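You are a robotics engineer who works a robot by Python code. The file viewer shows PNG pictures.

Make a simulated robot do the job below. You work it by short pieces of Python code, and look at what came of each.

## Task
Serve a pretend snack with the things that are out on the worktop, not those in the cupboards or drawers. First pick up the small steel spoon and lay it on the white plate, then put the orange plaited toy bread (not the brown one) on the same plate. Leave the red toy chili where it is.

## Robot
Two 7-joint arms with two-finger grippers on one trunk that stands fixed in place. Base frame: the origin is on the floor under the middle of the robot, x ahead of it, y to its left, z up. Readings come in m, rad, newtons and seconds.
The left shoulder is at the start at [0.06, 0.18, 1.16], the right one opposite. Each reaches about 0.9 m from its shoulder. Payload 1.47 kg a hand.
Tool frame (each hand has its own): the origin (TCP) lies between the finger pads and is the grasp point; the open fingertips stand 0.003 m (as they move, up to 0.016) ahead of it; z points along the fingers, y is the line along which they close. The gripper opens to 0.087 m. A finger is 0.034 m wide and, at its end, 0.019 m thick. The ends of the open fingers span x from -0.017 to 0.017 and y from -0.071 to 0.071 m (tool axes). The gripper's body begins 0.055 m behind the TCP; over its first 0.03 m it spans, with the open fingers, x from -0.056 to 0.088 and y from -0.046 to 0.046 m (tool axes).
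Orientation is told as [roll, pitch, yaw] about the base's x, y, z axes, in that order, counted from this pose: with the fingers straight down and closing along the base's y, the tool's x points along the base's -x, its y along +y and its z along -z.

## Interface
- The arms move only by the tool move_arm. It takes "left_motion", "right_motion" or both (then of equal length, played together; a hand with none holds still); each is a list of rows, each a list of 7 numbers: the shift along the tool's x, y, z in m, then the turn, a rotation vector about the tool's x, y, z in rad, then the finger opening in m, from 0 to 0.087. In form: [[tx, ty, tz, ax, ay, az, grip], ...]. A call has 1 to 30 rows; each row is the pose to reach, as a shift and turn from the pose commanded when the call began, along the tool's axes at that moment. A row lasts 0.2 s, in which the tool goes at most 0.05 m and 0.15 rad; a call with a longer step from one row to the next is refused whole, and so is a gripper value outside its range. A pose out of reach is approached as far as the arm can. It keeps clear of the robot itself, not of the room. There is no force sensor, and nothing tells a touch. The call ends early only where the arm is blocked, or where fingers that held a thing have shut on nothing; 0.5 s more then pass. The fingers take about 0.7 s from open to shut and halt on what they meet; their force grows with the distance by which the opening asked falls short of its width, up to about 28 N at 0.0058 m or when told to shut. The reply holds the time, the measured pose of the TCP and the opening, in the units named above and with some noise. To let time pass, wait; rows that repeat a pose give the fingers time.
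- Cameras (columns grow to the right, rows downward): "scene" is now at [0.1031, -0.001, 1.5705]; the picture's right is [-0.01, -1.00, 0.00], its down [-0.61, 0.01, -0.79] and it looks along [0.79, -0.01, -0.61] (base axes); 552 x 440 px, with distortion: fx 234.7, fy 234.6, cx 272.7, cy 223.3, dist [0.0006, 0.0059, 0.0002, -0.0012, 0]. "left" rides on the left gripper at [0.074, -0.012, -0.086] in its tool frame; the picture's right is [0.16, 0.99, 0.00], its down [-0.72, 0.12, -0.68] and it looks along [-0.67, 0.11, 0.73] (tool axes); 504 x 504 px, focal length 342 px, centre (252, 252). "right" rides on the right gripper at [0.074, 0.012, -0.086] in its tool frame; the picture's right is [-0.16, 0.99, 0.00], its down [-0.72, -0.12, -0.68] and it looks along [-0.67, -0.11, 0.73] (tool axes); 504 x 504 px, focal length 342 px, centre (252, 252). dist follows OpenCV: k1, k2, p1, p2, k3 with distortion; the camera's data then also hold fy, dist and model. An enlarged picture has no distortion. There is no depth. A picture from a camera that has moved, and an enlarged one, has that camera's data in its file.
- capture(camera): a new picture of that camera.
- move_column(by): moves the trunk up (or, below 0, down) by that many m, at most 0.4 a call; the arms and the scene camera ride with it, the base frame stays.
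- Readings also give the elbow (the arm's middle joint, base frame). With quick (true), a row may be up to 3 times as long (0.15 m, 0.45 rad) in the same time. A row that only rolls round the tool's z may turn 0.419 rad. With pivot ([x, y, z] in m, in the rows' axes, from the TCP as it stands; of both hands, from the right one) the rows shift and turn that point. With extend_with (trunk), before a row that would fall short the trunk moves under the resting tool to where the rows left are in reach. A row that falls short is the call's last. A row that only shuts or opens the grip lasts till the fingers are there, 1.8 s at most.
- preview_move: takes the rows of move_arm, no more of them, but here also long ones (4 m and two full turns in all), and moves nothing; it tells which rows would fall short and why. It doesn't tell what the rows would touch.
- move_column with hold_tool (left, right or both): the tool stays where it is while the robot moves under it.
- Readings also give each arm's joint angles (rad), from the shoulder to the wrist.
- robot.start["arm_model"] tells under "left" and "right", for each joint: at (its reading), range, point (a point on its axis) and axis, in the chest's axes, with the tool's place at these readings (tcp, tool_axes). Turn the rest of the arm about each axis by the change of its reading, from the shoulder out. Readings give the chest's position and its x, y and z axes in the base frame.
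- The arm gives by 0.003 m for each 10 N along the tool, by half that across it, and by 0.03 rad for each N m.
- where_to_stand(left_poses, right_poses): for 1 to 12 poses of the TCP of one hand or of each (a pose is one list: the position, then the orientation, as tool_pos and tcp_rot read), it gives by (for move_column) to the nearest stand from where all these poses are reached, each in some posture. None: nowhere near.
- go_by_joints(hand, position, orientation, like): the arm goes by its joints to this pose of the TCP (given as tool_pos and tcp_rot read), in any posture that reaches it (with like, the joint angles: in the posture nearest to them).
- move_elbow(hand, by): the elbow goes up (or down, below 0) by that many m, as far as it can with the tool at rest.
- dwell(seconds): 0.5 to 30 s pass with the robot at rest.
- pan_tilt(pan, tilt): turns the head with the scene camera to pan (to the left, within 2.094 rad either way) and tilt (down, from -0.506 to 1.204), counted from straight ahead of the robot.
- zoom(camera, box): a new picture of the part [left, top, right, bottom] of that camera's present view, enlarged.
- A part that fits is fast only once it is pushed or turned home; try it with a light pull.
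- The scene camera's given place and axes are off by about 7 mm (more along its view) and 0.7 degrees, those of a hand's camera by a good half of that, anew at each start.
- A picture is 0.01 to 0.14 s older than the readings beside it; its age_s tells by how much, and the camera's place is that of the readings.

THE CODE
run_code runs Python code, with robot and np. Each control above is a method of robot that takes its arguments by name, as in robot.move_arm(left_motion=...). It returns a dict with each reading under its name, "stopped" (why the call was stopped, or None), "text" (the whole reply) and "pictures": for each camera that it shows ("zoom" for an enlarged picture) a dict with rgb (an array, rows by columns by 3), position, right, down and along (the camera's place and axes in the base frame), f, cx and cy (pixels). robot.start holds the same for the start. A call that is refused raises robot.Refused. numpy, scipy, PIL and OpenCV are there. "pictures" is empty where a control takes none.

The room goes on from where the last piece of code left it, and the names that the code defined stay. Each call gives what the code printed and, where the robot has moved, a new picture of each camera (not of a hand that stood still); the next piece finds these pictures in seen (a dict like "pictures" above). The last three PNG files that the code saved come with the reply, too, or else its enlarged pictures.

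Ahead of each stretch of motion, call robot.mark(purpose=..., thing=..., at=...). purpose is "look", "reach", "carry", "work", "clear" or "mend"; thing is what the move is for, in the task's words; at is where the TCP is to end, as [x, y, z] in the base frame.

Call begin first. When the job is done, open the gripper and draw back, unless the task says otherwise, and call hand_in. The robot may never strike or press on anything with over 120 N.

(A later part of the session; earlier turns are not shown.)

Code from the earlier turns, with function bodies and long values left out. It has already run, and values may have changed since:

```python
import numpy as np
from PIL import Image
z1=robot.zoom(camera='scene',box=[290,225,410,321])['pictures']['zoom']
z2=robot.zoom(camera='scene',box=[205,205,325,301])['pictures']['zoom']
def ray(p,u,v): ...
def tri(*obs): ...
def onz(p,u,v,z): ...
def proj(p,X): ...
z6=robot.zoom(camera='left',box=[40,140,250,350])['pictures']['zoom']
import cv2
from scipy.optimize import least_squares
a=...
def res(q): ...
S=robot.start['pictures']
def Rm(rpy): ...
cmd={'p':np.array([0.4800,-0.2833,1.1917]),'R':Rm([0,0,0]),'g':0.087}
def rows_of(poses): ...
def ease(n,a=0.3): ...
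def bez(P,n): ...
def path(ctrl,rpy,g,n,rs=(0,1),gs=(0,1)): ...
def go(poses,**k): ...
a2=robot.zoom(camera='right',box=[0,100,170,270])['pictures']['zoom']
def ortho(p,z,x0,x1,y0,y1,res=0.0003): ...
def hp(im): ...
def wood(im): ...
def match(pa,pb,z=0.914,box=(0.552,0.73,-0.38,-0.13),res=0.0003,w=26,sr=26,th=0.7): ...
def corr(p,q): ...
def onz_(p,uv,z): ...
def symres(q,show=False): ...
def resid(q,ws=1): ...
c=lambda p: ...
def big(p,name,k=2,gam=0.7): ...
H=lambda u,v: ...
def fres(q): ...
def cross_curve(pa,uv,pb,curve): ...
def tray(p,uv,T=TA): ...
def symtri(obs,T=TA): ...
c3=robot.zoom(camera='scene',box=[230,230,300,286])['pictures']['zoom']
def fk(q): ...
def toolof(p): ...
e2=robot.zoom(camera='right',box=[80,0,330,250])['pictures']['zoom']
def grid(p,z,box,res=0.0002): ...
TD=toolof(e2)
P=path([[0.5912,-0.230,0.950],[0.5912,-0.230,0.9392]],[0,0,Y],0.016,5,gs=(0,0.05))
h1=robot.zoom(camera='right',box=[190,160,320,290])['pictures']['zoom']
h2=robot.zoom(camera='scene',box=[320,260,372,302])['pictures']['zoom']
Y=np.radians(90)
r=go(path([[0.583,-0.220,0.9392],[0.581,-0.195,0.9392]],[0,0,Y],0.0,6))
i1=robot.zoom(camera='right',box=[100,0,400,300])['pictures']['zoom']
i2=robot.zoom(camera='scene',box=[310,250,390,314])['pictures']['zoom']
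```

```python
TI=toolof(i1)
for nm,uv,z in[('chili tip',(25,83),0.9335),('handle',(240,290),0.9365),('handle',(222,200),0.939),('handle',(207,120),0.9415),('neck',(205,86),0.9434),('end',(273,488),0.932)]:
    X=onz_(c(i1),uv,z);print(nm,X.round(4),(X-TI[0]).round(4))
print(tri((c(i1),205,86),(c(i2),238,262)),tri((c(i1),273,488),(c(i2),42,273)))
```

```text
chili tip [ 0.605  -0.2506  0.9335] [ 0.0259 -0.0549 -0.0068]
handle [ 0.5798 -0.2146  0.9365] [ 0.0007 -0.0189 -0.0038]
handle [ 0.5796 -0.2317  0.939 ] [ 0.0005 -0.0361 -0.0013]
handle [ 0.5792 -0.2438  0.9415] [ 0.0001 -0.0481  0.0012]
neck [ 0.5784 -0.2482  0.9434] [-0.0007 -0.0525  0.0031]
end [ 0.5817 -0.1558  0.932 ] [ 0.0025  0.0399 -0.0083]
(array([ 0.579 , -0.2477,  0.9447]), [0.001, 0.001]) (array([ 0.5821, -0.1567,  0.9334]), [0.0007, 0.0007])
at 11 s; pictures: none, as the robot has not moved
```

```python
robot.mark(purpose='reach',thing='small steel spoon',at=[0.5815,-0.2285,0.9388])
P=[(cmd['p'].copy(),cmd['R'],0.018)]+path([[0.5812,-0.198,0.9445],[0.5815,-0.2265,0.9445],[0.5815,-0.2285,0.9388]],[0,0,Y],0.018,5,gs=(0,0.001))
P.append((P[-1][0],P[-1][1],0.0))
r=go(P);print('fk',fk(r['right_joint angles']))
j1=robot.zoom(camera='right',box=[150,110,350,310])['pictures']['zoom'];j1['cam']='right';print(toolof(j1)[0])
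j2=robot.zoom(camera='scene',box=[312,262,364,304])['pictures']['zoom'];j2['cam']='scene'
big(j1,'j1.png',gam=0.5);big(j2,'j2.png',gam=0.5)
```

```text
t: 14.0
left_tool_pos: [0.4783, 0.1258, 1.1783]
left_tcp_rot: [-0.002, 0.001, 0.0]
left_finger_gap: 0.0867
left_joint angles: [-0.258, 0.281, 0.033, 1.892, -0.387, 1.105, 0.492]
left_elbow: [0.1927, 0.2623, 1.4919]
right_tool_pos: [0.5808, -0.2282, 0.9408]
right_tcp_rot: [-0.003, 0.0, 1.575]
right_finger_gap: 0.0012
right_joint angles: [0.182, 0.792, 0.105, 1.679, -0.651, 0.742, -1.182]
right_elbow: [0.345, -0.3025, 1.359]
right joints allow a turn about the tool's z of: [5.411, -2.094]
trunk travel left (down, up): [-0.16, 0.07]
chest position: [0.0296, 0.0, 1.1609]
chest axes: [[1.0, 0.0, 0.0003], [0.0, 1.0, -0.0001], [-0.0003, 0.0001, 1.0]]
head pan, tilt: [-0.01, 0.654]
cmd [ 0.5815 -0.2285  0.9388] 0.0
fk [ 0.5817 -0.2282  0.9396]
[ 0.57968732 -0.22809799  0.94040221]
at 14 s; pictures: scene, right, j1.png, j2.png
```

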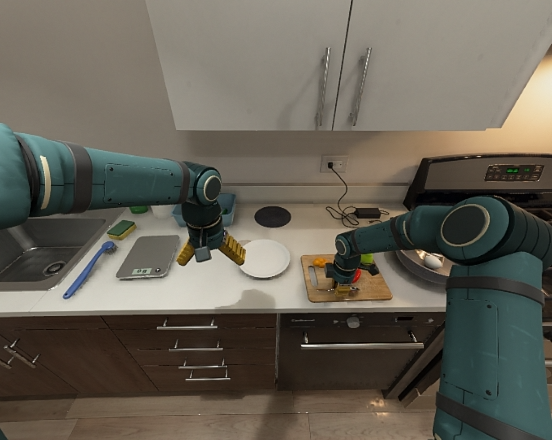

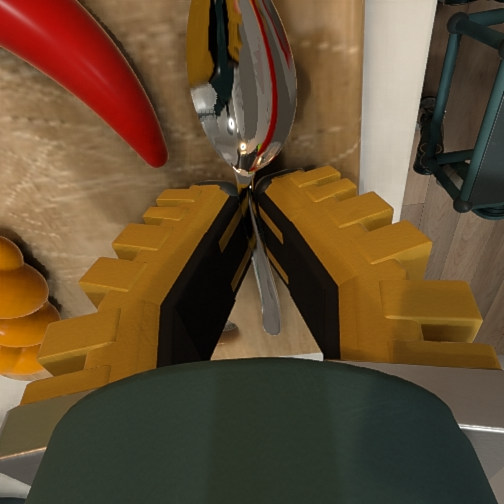

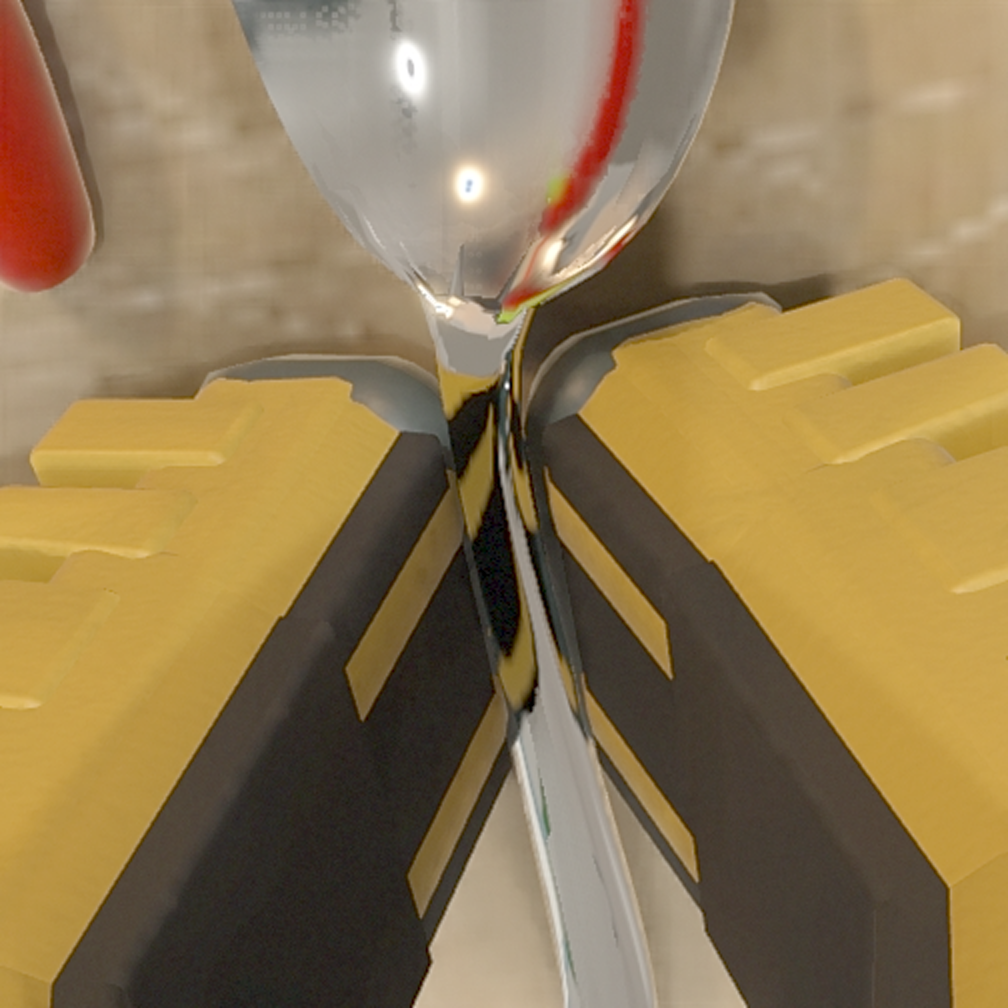

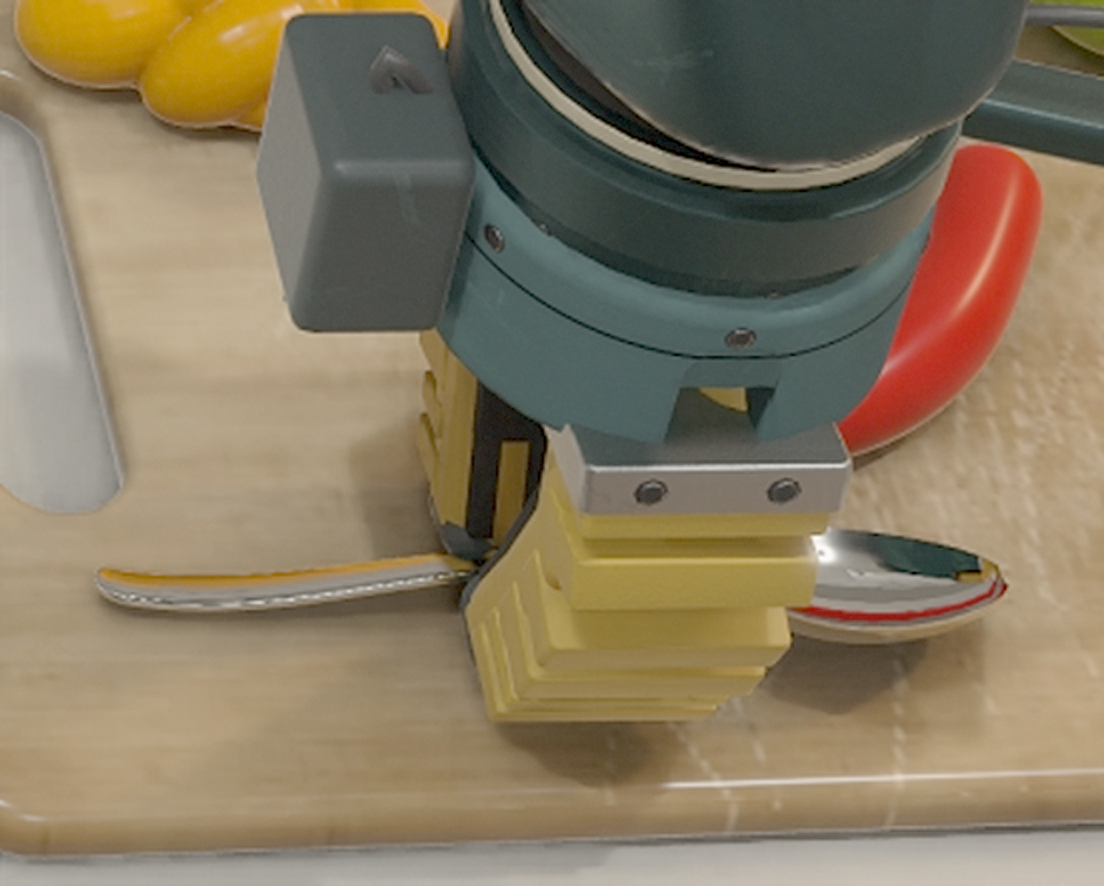

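```python
rim3=[(270,73),(330,80),(390,102),(440,139),(467,185),(473,220),(462,266),(425,315),(370,351),(310,371),(260,375),(200,369),(140,348),(95,317),(72,286),(110,124),(160,94),(215,77)]
def fitc(p,pts,z):
    X=np.array([onz_(p,uv,z) for uv in pts]);s=least_squares(lambda q:np.hypot(X[:,0]-q[0],X[:,1]-q[1])-q[2],[.7,0,.1]);return s.x.round(4),np.abs(s.fun).max().round(4)
bl=[(80,150),(130,118),(200,107),(270,118),(340,152),(395,203),(426,270),(413,322),(370,360),(305,379),(260,381),(215,373)]
for z in(.925,.935,.945,.955): print(z,fitc(c(c3),rim3,z),fitc(c(z2),a,z),fitc(z6,bl,z))
for z in (.91,.917,.924): print(z,onz(c(z1),100,380,z),onz(c(S['right']),450,62,z),onz(S['left'],100,75,z))
P=path([[0.5815,-0.2285,1.03],[0.64,-0.10,1.04],[0.685,0.008,1.02]],[0,0,Y],0.0,15)
print(robot.preview_move(right_motion=rows_of(P+[([0.69,0.008,0.935],P[-1][1],0)]))['text'])
```

```text
0.925 (array([0.7421, 0.0189, 0.1011]), np.float64(0.0007)) (array([0.7418, 0.0184, 0.1008]), np.float64(0.001)) (array([0.7395, 0.0145, 0.1025]), np.float64(0.0019))
0.935 (array([0.7322, 0.0185, 0.0995]), np.float64(0.0007)) (array([0.7319, 0.0181, 0.0992]), np.float64(0.001)) (array([0.7297, 0.0174, 0.0995]), np.float64(0.0018))
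0.945 (array([0.7224, 0.0181, 0.098 ]), np.float64(0.0007)) (array([0.7221, 0.0177, 0.0977]), np.float64(0.001)) (array([0.7199, 0.0202, 0.0965]), np.float64(0.0018))
0.955 (array([0.7125, 0.0178, 0.0964]), np.float64(0.0006)) (array([0.7122, 0.0173, 0.0961]), np.float64(0.001)) (array([0.7101, 0.0231, 0.0935]), np.float64(0.0017))
0.91 [ 0.5321 -0.1373  0.91  ] [ 0.5289 -0.0964  0.91  ] [ 0.5257 -0.0154  0.91  ]
0.917 [ 0.5276 -0.1359  0.917 ] [ 0.5267 -0.0998  0.917 ] [ 0.5233 -0.0129  0.917 ]
0.924 [ 0.523  -0.1345  0.924 ] [ 0.5245 -0.1032  0.924 ] [ 0.5209 -0.0104  0.924 ]
every row is in reach
at 14 s; pictures: scene
```

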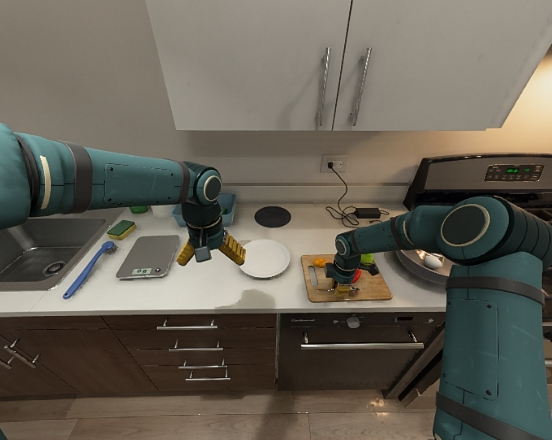

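```python
robot.mark(purpose='carry',thing='small steel spoon',at=[0.696,0.0145,0.938])
P=path([[0.5815,-0.2285,1.0],[0.5815,-0.2285,1.03],[0.68,-0.02,1.05],[0.696,0.0145,0.995]],[0,0,Y],0.0,16)
r=go(P);print('fk',fk(r['right_joint angles']))
k2=robot.zoom(camera='scene',box=[225,215,315,287])['pictures']['zoom'];k2['cam']='scene'
k3=robot.capture(camera='left')['pictures']['left'];k3['cam']='left'
big(k2,'k2.png',gam=0.8);big(k3,'k3.png',gam=0.8)
```

```text
t: 17.7
left_tool_pos: [0.4768, 0.1252, 1.18]
left_tcp_rot: [-0.002, 0.001, 0.0]
left_finger_gap: 0.0867
left_joint angles: [-0.258, 0.281, 0.033, 1.892, -0.387, 1.105, 0.492]
left_elbow: [0.1927, 0.2623, 1.4919]
right_tool_pos: [0.6956, 0.0139, 0.9949]
right_tcp_rot: [-0.001, 0.0, 1.575]
right_finger_gap: 0.0001
right_joint angles: [-0.216, 1.213, 0.183, 0.885, -0.546, 1.211, -1.045]
right_elbow: [0.4055, -0.1362, 1.2765]
right joints allow a turn about the tool's z of: [4.538, -2.094]
trunk travel left (down, up): [-0.16, 0.07]
chest position: [0.0292, -0.0, 1.161]
chest axes: [[1.0, 0.0, 0.0], [0.0, 1.0, 0.0001], [0.0, -0.0001, 1.0]]
head pan, tilt: [-0.01, 0.654]
cmd [0.696  0.0145 0.995 ] 0.0
fk [0.6966 0.0134 0.9954]
at 18 s; pictures: scene, right, k2.png, k3.png
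```

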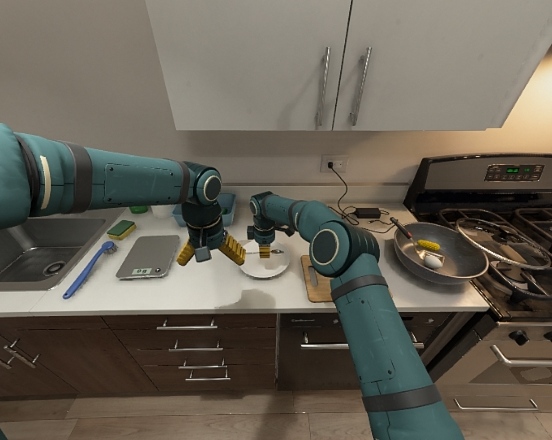

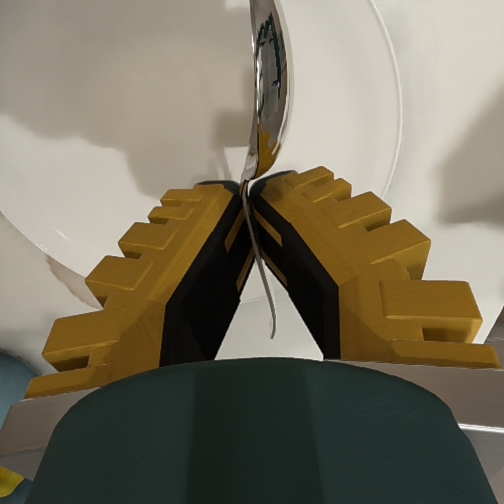

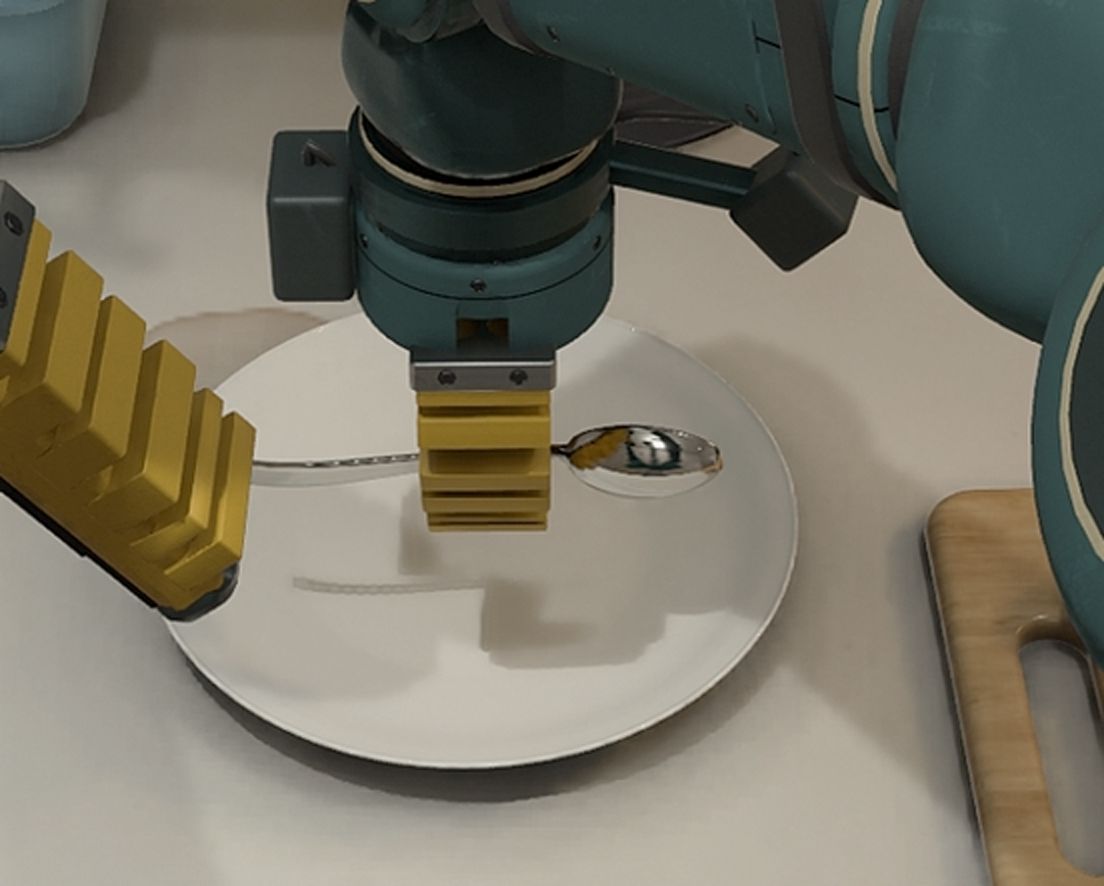

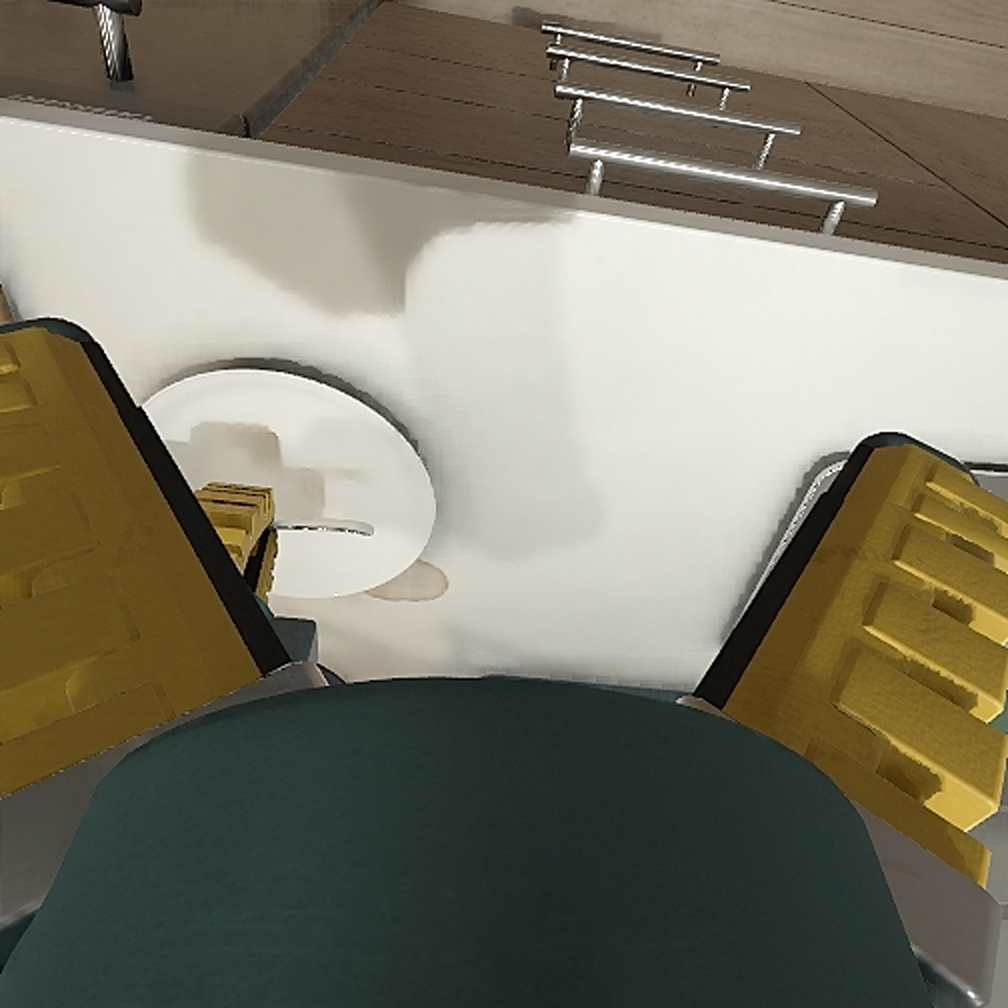

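```python
K=robot.capture(camera='right')['pictures']['right'];K['cam']='right';TK=toolof(K);print(TK[0])
k4=robot.zoom(camera='left',box=[70,170,240,340])['pictures']['zoom'];k4['cam']='left'
k5=robot.zoom(camera='right',box=[0,150,160,310])['pictures']['zoom'];k5['cam']='right'
k6=robot.zoom(camera='right',box=[220,0,440,220])['pictures']['zoom'];k6['cam']='right'
def con(p,name,k=2):
    im=p['rgb'].astype('f4');lo,hi=np.percentile(im[im.min(2)>80],[1,99.7]);im=np.clip((im-lo)/(hi-lo)*235+10,0,255).astype('u1')
    Image.fromarray(cv2.resize(im,None,fx=k,fy=k,interpolation=cv2.INTER_CUBIC)).save(name)
con(K,'K.png');con(k4,'k4.png');con(c3,'c3.png')
```

```text
[0.69402936 0.01362339 0.99503471]
at 18 s; pictures: K.png, k4.png, c3.png
```

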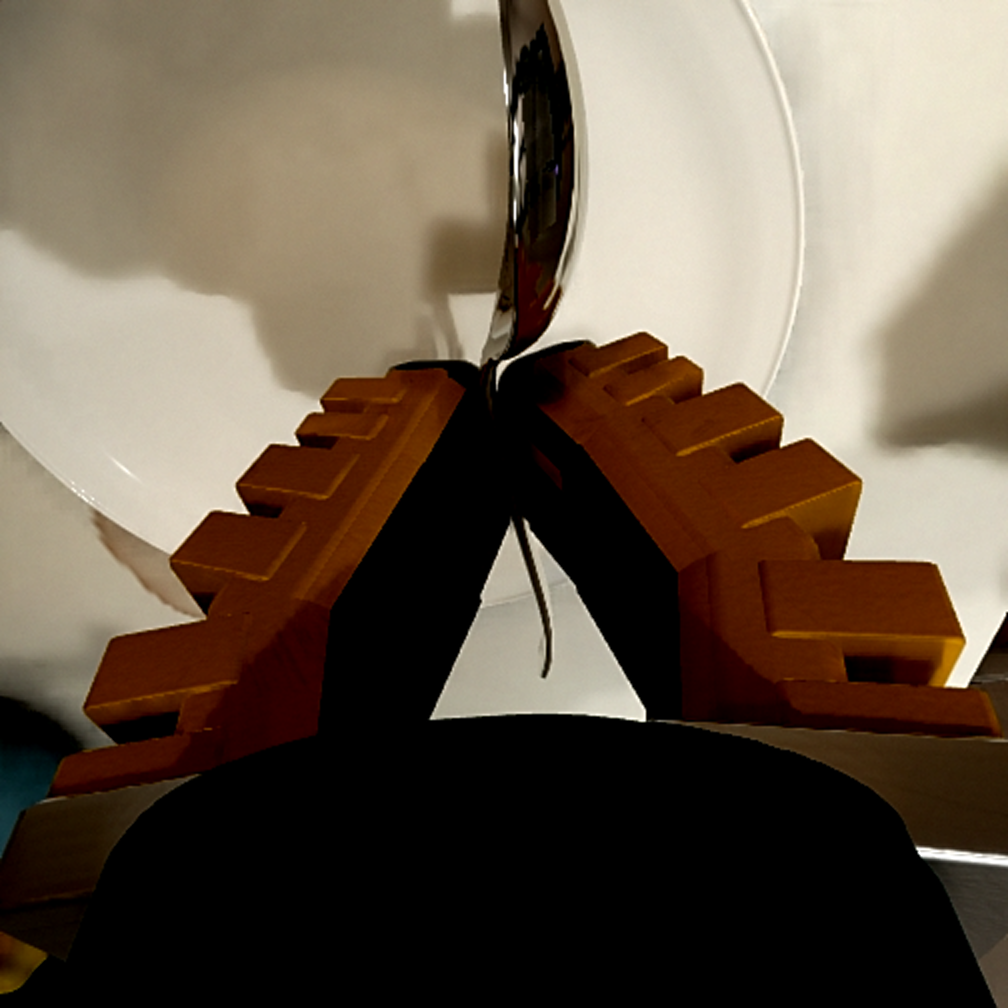

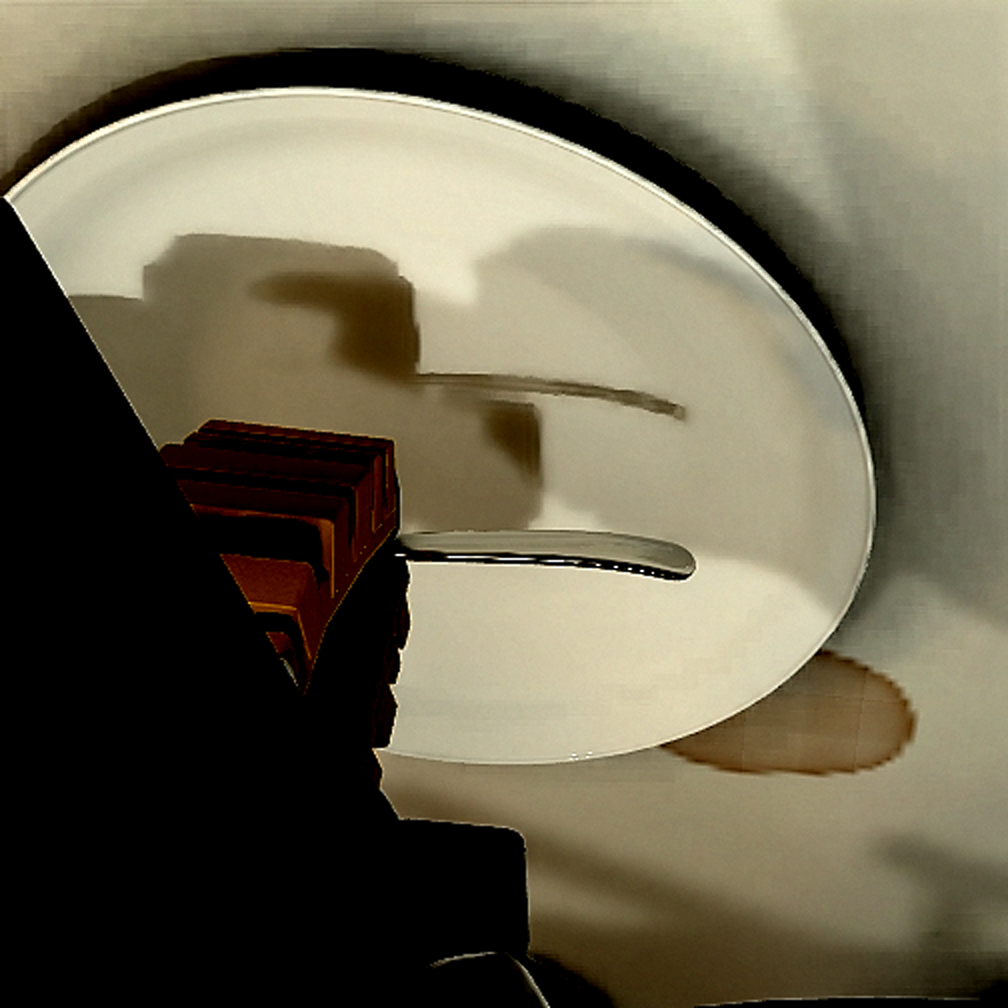

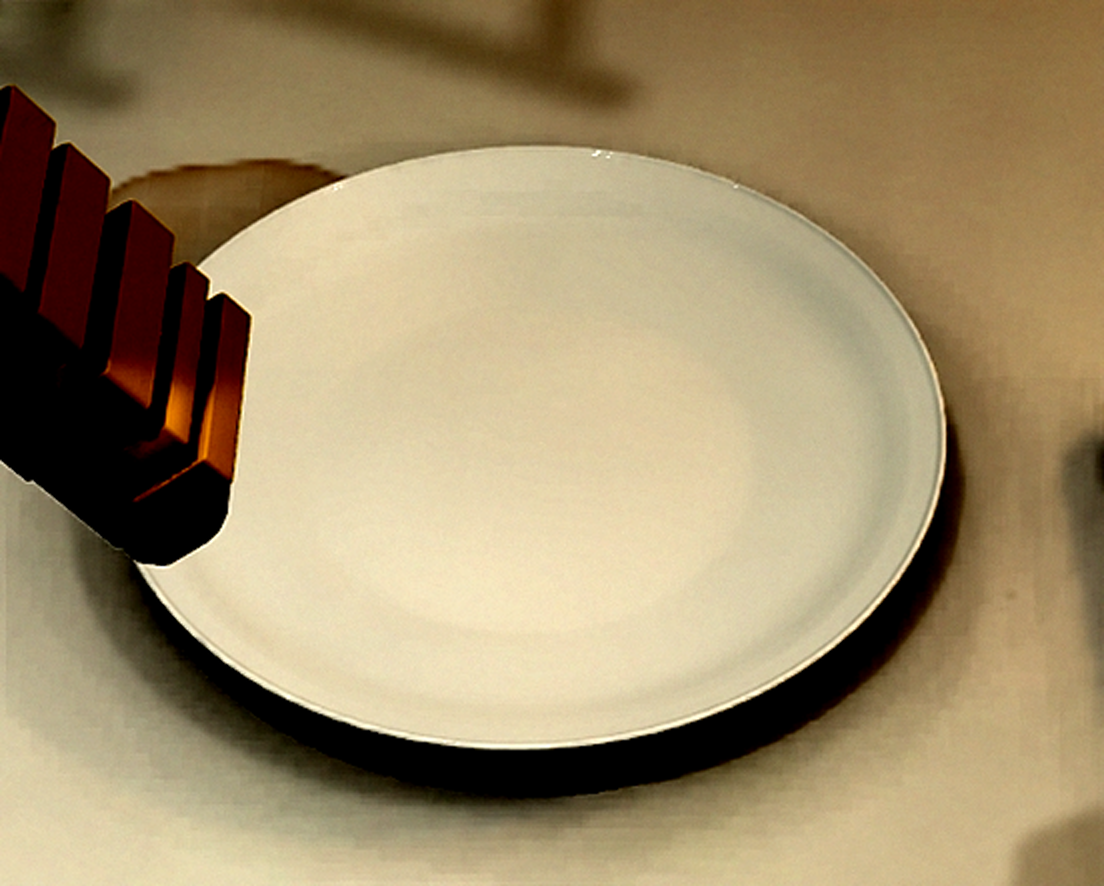

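```python
rimK=[H(747,0),H(775,65),H(797,150),H(806,240),H(797,320),H(772,390),H(520,598),H(490,605),H(160,552),H(80,497),H(0,423)]
for z in(.93,.935,.94,.945): print(z,fitc(c(c3),rim3,z),fitc(c(K),rimK,z))
inner=[H(752,450),H(715,360),H(620,308),H(540,300),H(700,570),H(610,625),H(520,636),H(420,615),H(360,570)]
for z in(.92,.925,.93): print('inner',z,fitc(c(c3),inner,z))
print('shadow corner',tri((c(K),*H(430,290)),(c(k2),*H(400,507))),tri((c(K),*H(445,293)),(c(k2),*H(402,573))),tri((c(K),*H(480,293)),(c(k2),*H(482,612))))
for nm,o in[('neck',[(c(K),*H(492,358)),(c(k2),*H(562,452))]),('end',[(c(K),*H(544,678)),(k4,*H(696,566))])]:
    X,e=tri(*o);print(nm,X,e,(TK[1].T@(X-TK[0])).round(4))
for nm,uv,ty in[('bowl tip',H(722,464),.003),('bowl top',H(640,423),.002),('handle',H(260,474),.006),('handle',H(410,462),.001)]:
    o,d=tray(k2,uv,TK);print(nm,(o+d*(ty-o[1])/d[1]).round(4))
ims=[]
for p in (c(K),c(k2)):
    im=ortho(p,0.925,0.62,0.84,-0.09,0.13,0.0004).astype('f4');lo,hi=np.percentile(im[im.min(2)>80],[1,99.7]);ims.append(np.clip((im-lo)/(hi-lo)*235+10,0,255).astype('u1'))
Image.fromarray(np.hstack(ims)).save('o.png')
```

```text
0.93 (array([0.7372, 0.0187, 0.1003]), np.float64(0.0007)) (array([0.7312, 0.0249, 0.1052]), np.float64(0.0009))
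0.935 (array([0.7322, 0.0185, 0.0995]), np.float64(0.0007)) (array([0.7297, 0.0222, 0.1018]), np.float64(0.0009))
0.94 (array([0.7273, 0.0183, 0.0988]), np.float64(0.0007)) (array([0.7282, 0.0196, 0.0983]), np.float64(0.0008))
0.945 (array([0.7224, 0.0181, 0.098 ]), np.float64(0.0007)) (array([0.7266, 0.0169, 0.0949]), np.float64(0.0008))
inner 0.92 (array([0.7346, 0.0179, 0.0552]), np.float64(0.0018))
inner 0.925 (array([0.7297, 0.0177, 0.0548]), np.float64(0.0018))
inner 0.93 (array([0.7249, 0.0175, 0.0544]), np.float64(0.0018))
shadow corner (array([0.7184, 0.026 , 0.9372]), [0.0167, 0.0167]) (array([0.716 , 0.0309, 0.9158]), [0.0107, 0.0107]) (array([0.7005, 0.0157, 0.9255]), [0.0013, 0.0013])
neck [ 0.6928 -0.0085  0.9991] [0.0009, 0.0009] [ 0.0221  0.0013 -0.0041]
end [0.6945 0.0834 0.9889] [0.0025, 0.0025] [-0.0698 -0.0007  0.0062]
bowl tip [0.0681 0.003  0.0003]
bowl top [ 0.0447  0.002  -0.015 ]
handle [-0.0622  0.006  -0.0001]
handle [-0.0202  0.001   0.0006]
at 18 s; pictures: o.png
```

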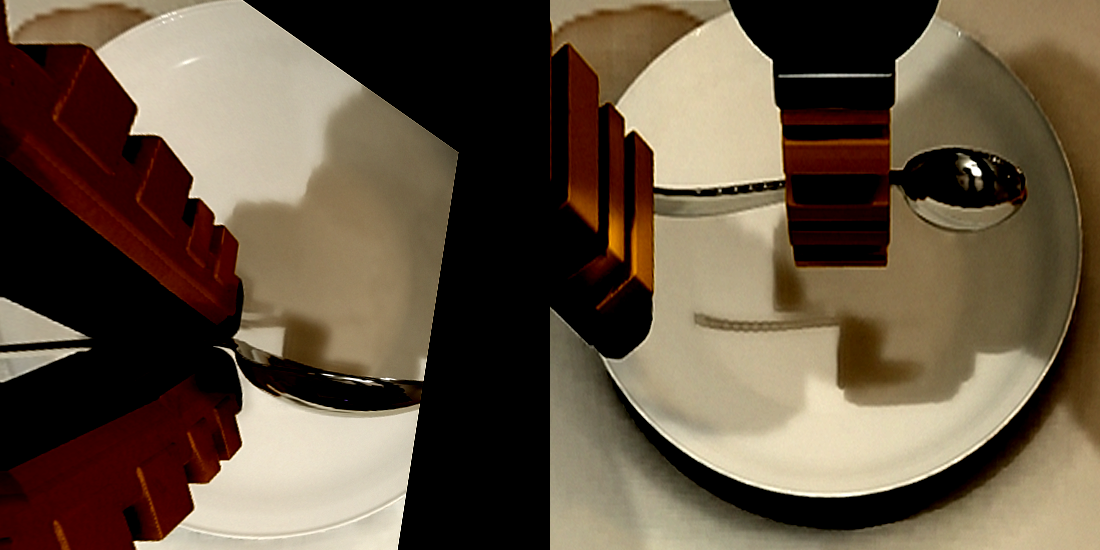

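```python
robot.mark(purpose='carry',thing='small steel spoon',at=[0.707,0.0175,0.9425])
L=[np.radians(-20),0,Y];print(Rm(L)[:,2])
r=go(path([[0.705,0.0175,0.975],[0.707,0.0175,0.9425]],L,0.0,7,rs=(0,0.9)));print('fk',fk(r['right_joint angles']))
l2=robot.zoom(camera='scene',box=[230,230,300,286])['pictures']['zoom'];l2['cam']='scene'
l3=robot.zoom(camera='left',box=[70,170,240,340])['pictures']['zoom'];l3['cam']='left'
```

```text
[ 3.42020143e-01 -8.32667268e-17 -9.39692621e-01]
t: 19.4
left_tool_pos: [0.4769, 0.1254, 1.1799]
left_tcp_rot: [-0.002, 0.001, 0.0]
left_finger_gap: 0.0867
left_joint angles: [-0.258, 0.281, 0.033, 1.892, -0.387, 1.105, 0.492]
left_elbow: [0.1927, 0.2623, 1.4919]
right_tool_pos: [0.7077, 0.017, 0.9431]
right_tcp_rot: [-0.347, -0.003, 1.574]
right_finger_gap: 0.0001
right_joint angles: [-0.283, 1.145, 0.007, 1.236, -0.754, 0.641, -0.761]
right_elbow: [0.3926, -0.1277, 1.3022]
right joints allow a turn about the tool's z of: [4.189, -2.443]
trunk travel left (down, up): [-0.16, 0.07]
chest position: [0.0293, 0.0002, 1.161]
chest axes: [[1.0, 0.0, -0.0001], [0.0, 1.0, -0.0001], [0.0001, 0.0001, 1.0]]
head pan, tilt: [-0.01, 0.654]
cmd [0.707  0.0175 0.9425] 0.0
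fk [0.7071 0.0171 0.9428]
at 19 s; pictures: scene, right, 065_zoom.png, 066_zoom.png
```

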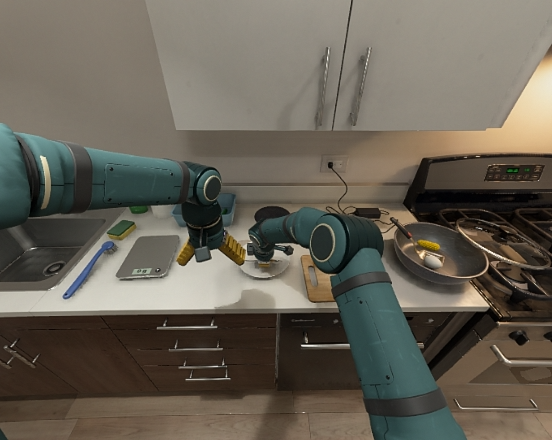

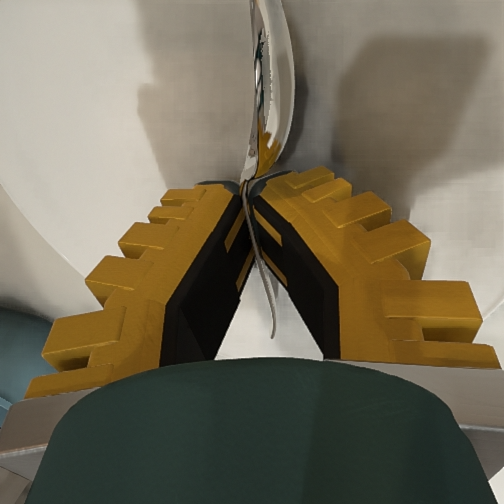

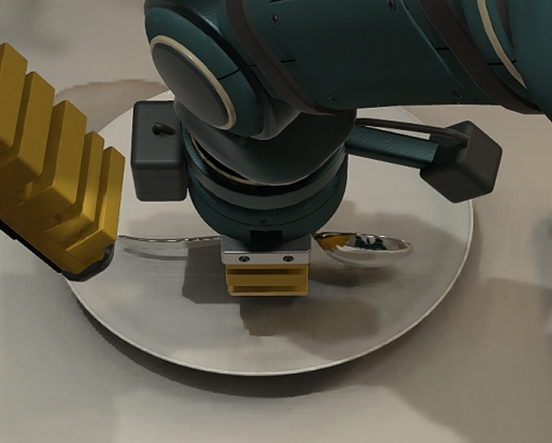

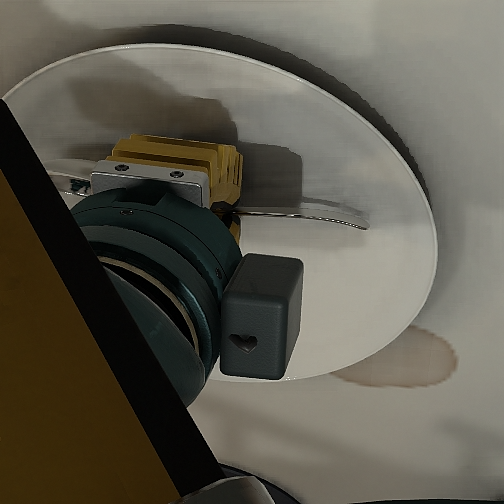

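```python
robot.mark(purpose='clear',thing='small steel spoon',at=[0.705,0.0175,0.948])
Rl=cmd['R']
r=go([([0.707,0.0175,0.9425],Rl,0.012),([0.7065,0.0175,0.9445],Rl,0.017),([0.706,0.0175,0.9465],Rl,0.023),([0.705,0.0175,0.948],Rl,0.030)])
l2=robot.zoom(camera='scene',box=[230,230,300,286])['pictures']['zoom'];l2['cam']='scene'
```

```text
t: 20.9
left_tool_pos: [0.4769, 0.1253, 1.1799]
left_tcp_rot: [-0.002, 0.001, 0.0]
left_finger_gap: 0.0867
left_joint angles: [-0.26, 0.281, 0.033, 1.892, -0.387, 1.105, 0.492]
left_elbow: [0.1927, 0.2623, 1.4919]
right_tool_pos: [0.7045, 0.0178, 0.9483]
right_tcp_rot: [-0.347, -0.003, 1.574]
right_finger_gap: 0.0316
right_joint angles: [-0.288, 1.136, 0.009, 1.241, -0.75, 0.648, -0.761]
right_elbow: [0.3939, -0.129, 1.3051]
right joints allow a turn about the tool's z of: [4.363, -2.443]
trunk travel left (down, up): [-0.16, 0.07]
chest position: [0.0292, 0.0001, 1.161]
chest axes: [[1.0, 0.0, 0.0], [0.0, 1.0, 0.0], [0.0, 0.0, 1.0]]
head pan, tilt: [-0.01, 0.654]
cmd [0.705  0.0175 0.948 ] 0.03
at 21 s; pictures: scene, right, 069_zoom.png
```

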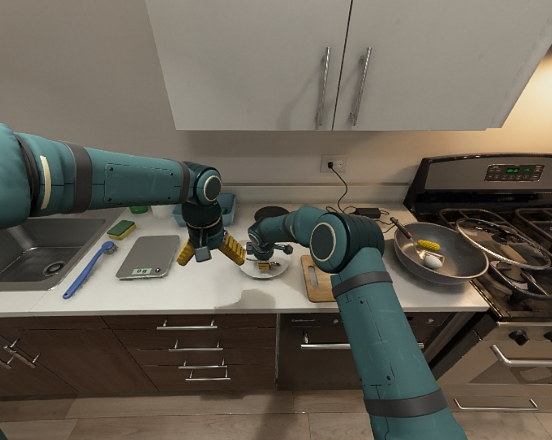

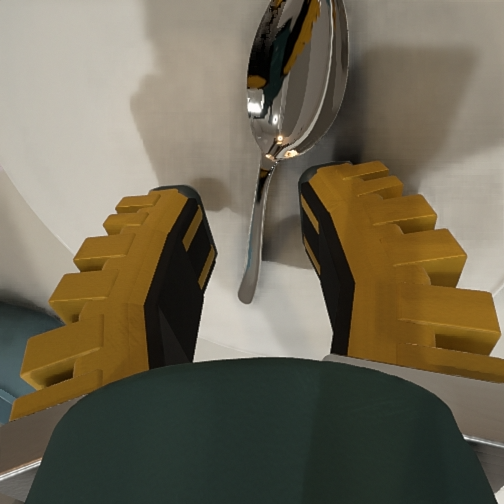

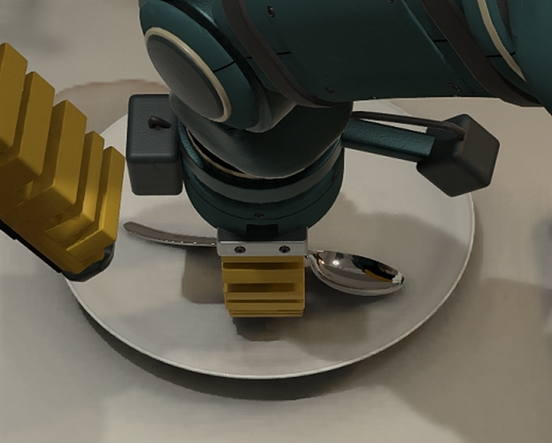

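```python
print('spoon end',onz(c(l2),124,226,0.931),'neck',onz(c(l2),308,255,0.939),'tip',onz(c(l2),405,279,0.938))
Yb=np.radians(70)
P=path([[0.690,0.0175,1.0],[0.680,0.01,1.03],[0.688,-0.17,1.04],[0.689,-0.196,0.995]],[0,0,Yb],0.052,14,rs=(0.1,0.95),gs=(0.2,0.8))
print(robot.preview_move(right_motion=rows_of(P))['text'])
robot.mark(purpose='reach',thing='orange plaited toy bread',at=[0.689,-0.196,0.943])
r=go(P)
m1=robot.zoom(camera='right',box=[110,0,390,280])['pictures']['zoom'];m1['cam']='right'
m2=robot.zoom(camera='scene',box=[230,230,300,286])['pictures']['zoom'];m2['cam']='scene'
```

```text
spoon end [0.7261 0.0847 0.931 ] neck [ 0.6993 -0.0028  0.939 ] tip [ 0.6851 -0.0471  0.938 ]
every row is in reach
t: 24.1
left_tool_pos: [0.4767, 0.1252, 1.18]
left_tcp_rot: [-0.002, 0.001, 0.0]
left_finger_gap: 0.0867
left_joint angles: [-0.258, 0.281, 0.033, 1.892, -0.387, 1.105, 0.49]
left_elbow: [0.1927, 0.2623, 1.4919]
right_tool_pos: [0.6881, -0.1969, 0.9946]
right_tcp_rot: [0.002, 0.001, 1.223]
right_finger_gap: 0.0536
right_joint angles: [0.052, 0.976, 0.079, 1.145, -0.476, 1.072, -0.99]
right_elbow: [0.3826, -0.2521, 1.317]
right joints allow a turn about the tool's z of: [4.712, -2.269]
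trunk travel left (down, up): [-0.16, 0.07]
chest position: [0.0291, -0.0, 1.161]
chest axes: [[1.0, 0.0, 0.0001], [0.0, 1.0, 0.0001], [-0.0001, -0.0001, 1.0]]
head pan, tilt: [-0.01, 0.654]
cmd [ 0.689 -0.196  0.995] 0.052
at 24 s; pictures: scene, right, 073_zoom.png, 074_zoom.png
```

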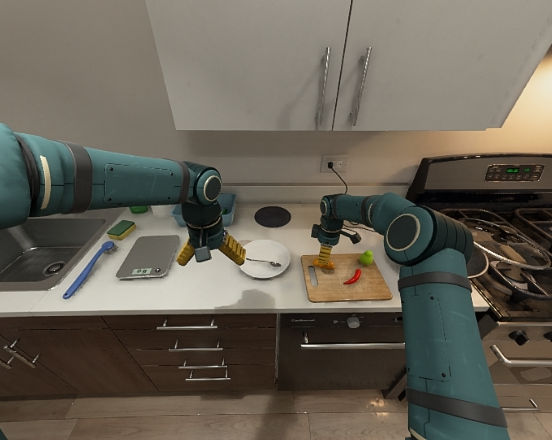

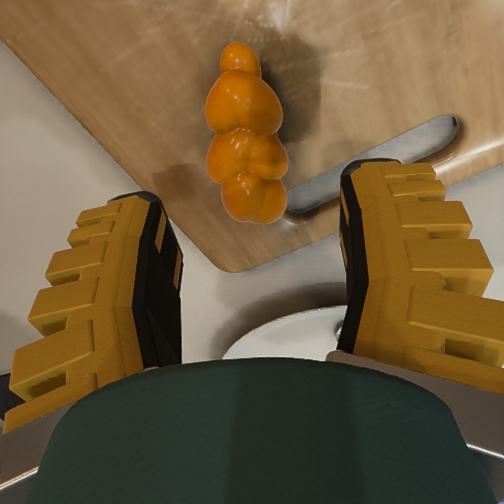

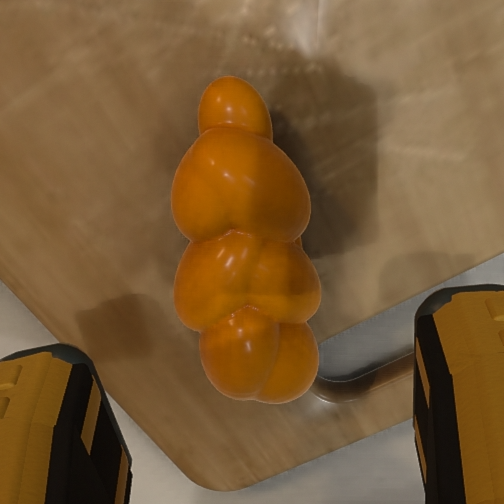

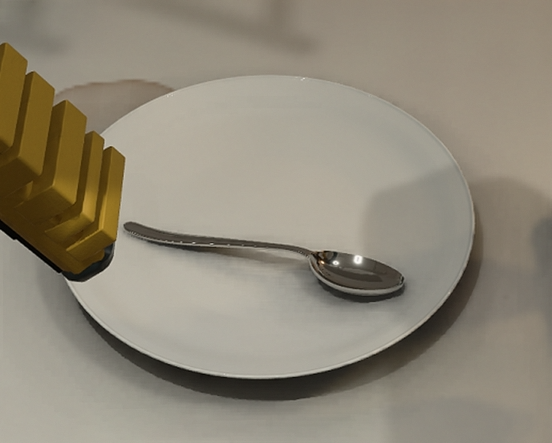

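```python
TM=toolof(m1);print(TM[0])
print('crease',tri((c(m1),238,231),(c(a2),172,255)),tri((c(m1),245,307),(c(a2),183,351)))
for nm,uv in[('nub',(228,76)),('end',(262,402)),('L1',(171,200)),('R1',(311,208)),('L2',(174,296)),('R2',(321,293)),('L3',(199,350)),('R3',(319,360))]:
    X=onz_(c(m1),uv,0.941);print(nm,X.round(4),(TM[1].T@(X-TM[0])).round(4))
for lean in(7,9,11,13):
    print(lean,robot.preview_move(right_motion=rows_of([([0.73,-0.09,1.0],Rm([np.radians(-lean*.8),0,Yb]),.03),([0.759,0.007,.985],Rm([np.radians(-lean),0,Yb]),.03),([0.759,0.007,.942],Rm([np.radians(-lean),0,Yb]),.03)]))['text'])
```

```text
[ 0.68765195 -0.19669585  0.99382485]
crease (array([ 0.6836, -0.2136,  0.9525]), [0.0004, 0.0004]) (array([ 0.6912, -0.1965,  0.9522]), [0.0001, 0.0001])
nub [ 0.6722 -0.2371  0.941 ] [0.0433 0.0007 0.0528]
end [ 0.705  -0.1624  0.941 ] [-0.038  -0.0047  0.0529]
L1 [ 0.6956 -0.2225  0.941 ] [ 0.0216 -0.0163  0.0528]
R1 [ 0.669  -0.2057  0.941 ] [0.0149 0.0145 0.0528]
L2 [ 0.7083 -0.2025  0.941 ] [-0.0015 -0.0215  0.0528]
R2 [ 0.6758 -0.1854  0.941 ] [-0.0065  0.0149  0.0528]
L3 [ 0.7114 -0.186   0.941 ] [-0.018  -0.0187  0.0528]
R3 [ 0.6846 -0.1675  0.941 ] [-0.0263  0.0127  0.0529]
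7 every row is in reach
9 every row is in reach
11 every row is in reach
13 every row is in reach
at 24 s; pictures: scene
```

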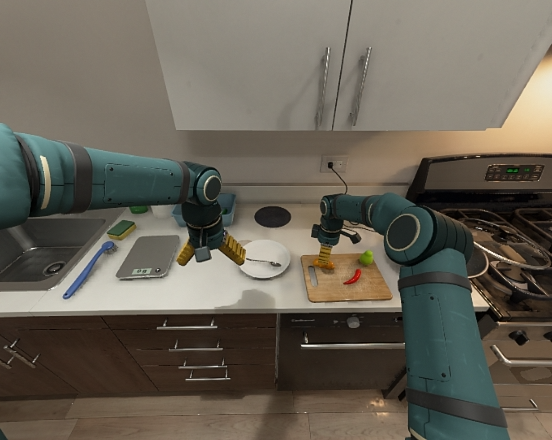

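```python
G=[0.6905,-0.2005,0.944]
robot.mark(purpose='reach',thing='orange plaited toy bread',at=G)
P=path([[0.6905,-0.2005,0.975],G],[np.radians(-4),0,Yb],0.052,6,rs=(0,.7))
P.append((P[-1][0],P[-1][1],0.028))
r=go(P)
n1=robot.zoom(camera='scene',box=[298,243,350,285])['pictures']['zoom']
```

```text
t: 26.4
left_tool_pos: [0.4767, 0.1253, 1.18]
left_tcp_rot: [-0.002, 0.001, 0.0]
left_finger_gap: 0.0867
left_joint angles: [-0.258, 0.281, 0.033, 1.892, -0.387, 1.105, 0.492]
left_elbow: [0.1927, 0.2623, 1.4919]
right_tool_pos: [0.6906, -0.1999, 0.9443]
right_tcp_rot: [-0.069, -0.002, 1.22]
right_finger_gap: 0.0314
right_joint angles: [0.061, 1.019, 0.04, 1.211, -0.525, 0.897, -0.944]
right_elbow: [0.3884, -0.2505, 1.3001]
right joints allow a turn about the tool's z of: [4.712, -2.269]
trunk travel left (down, up): [-0.16, 0.07]
chest position: [0.0291, 0.0001, 1.161]
chest axes: [[1.0, 0.0, 0.0001], [0.0, 1.0, 0.0], [-0.0001, 0.0, 1.0]]
head pan, tilt: [-0.01, 0.654]
cmd [ 0.6905 -0.2005  0.944 ] 0.028
at 26 s; pictures: scene, right, 082_zoom.png
```

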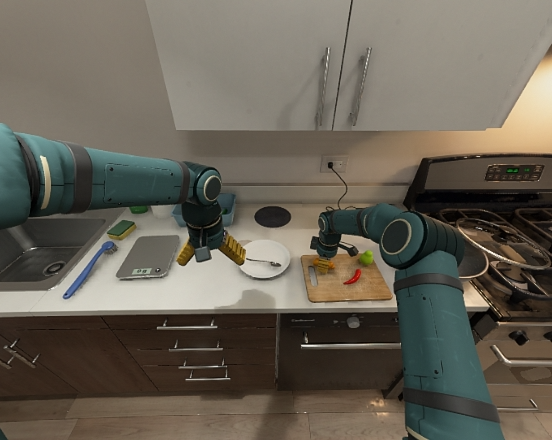

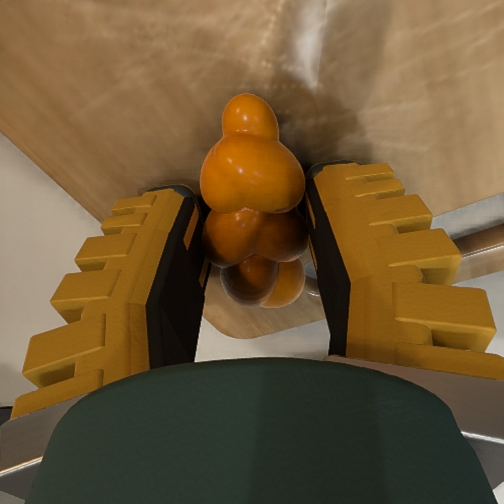

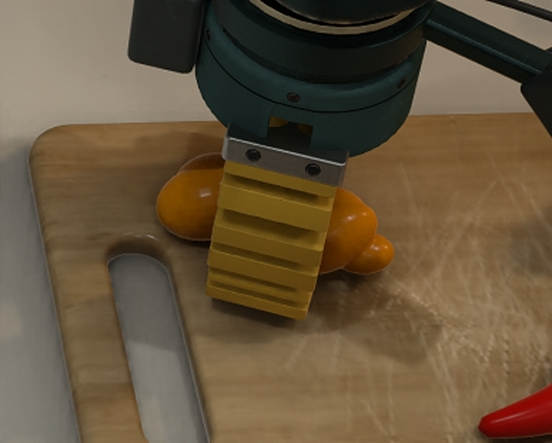

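```python
T=[0.759,0.007,0.9425]
robot.mark(purpose='carry',thing='orange plaited toy bread',at=T)
P=path([[0.6905,-0.2005,1.01],[0.695,-0.19,1.02],[0.752,0.0,1.02],[0.757,0.007,1.01],T],[np.radians(-8),0,np.radians(71)],0.025,17,rs=(0.1,.7),gs=(0,.001))
pv=robot.preview_move(right_motion=rows_of(P))['text'];print(pv)
if 'every row' in pv:
    r=go(P)
    n2=robot.zoom(camera='scene',box=[230,222,300,278])['pictures']['zoom']
    n3=robot.zoom(camera='left',box=[70,170,240,340])['pictures']['zoom']
```

```text
every row is in reach
t: 30.2
left_tool_pos: [0.4768, 0.1251, 1.18]
left_tcp_rot: [-0.002, 0.001, 0.0]
left_finger_gap: 0.0867
left_joint angles: [-0.26, 0.281, 0.033, 1.892, -0.387, 1.105, 0.492]
left_elbow: [0.1927, 0.2623, 1.4919]
right_tool_pos: [0.7601, 0.0061, 0.9433]
right_tcp_rot: [-0.142, 0.0, 1.24]
right_finger_gap: 0.0301
right_joint angles: [-0.243, 1.525, 0.058, 0.37, -0.503, 1.246, -0.859]
right_elbow: [0.4135, -0.0872, 1.1725]
right joints allow a turn about the tool's z of: [3.84, -2.094]
trunk travel left (down, up): [-0.16, 0.07]
chest position: [0.0292, -0.0, 1.161]
chest axes: [[1.0, 0.0, 0.0], [0.0, 1.0, 0.0001], [0.0, -0.0001, 1.0]]
head pan, tilt: [-0.01, 0.654]
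cmd [0.759  0.007  0.9425] 0.025
at 30 s; pictures: scene, right, 086_zoom.png, 087_zoom.png
```

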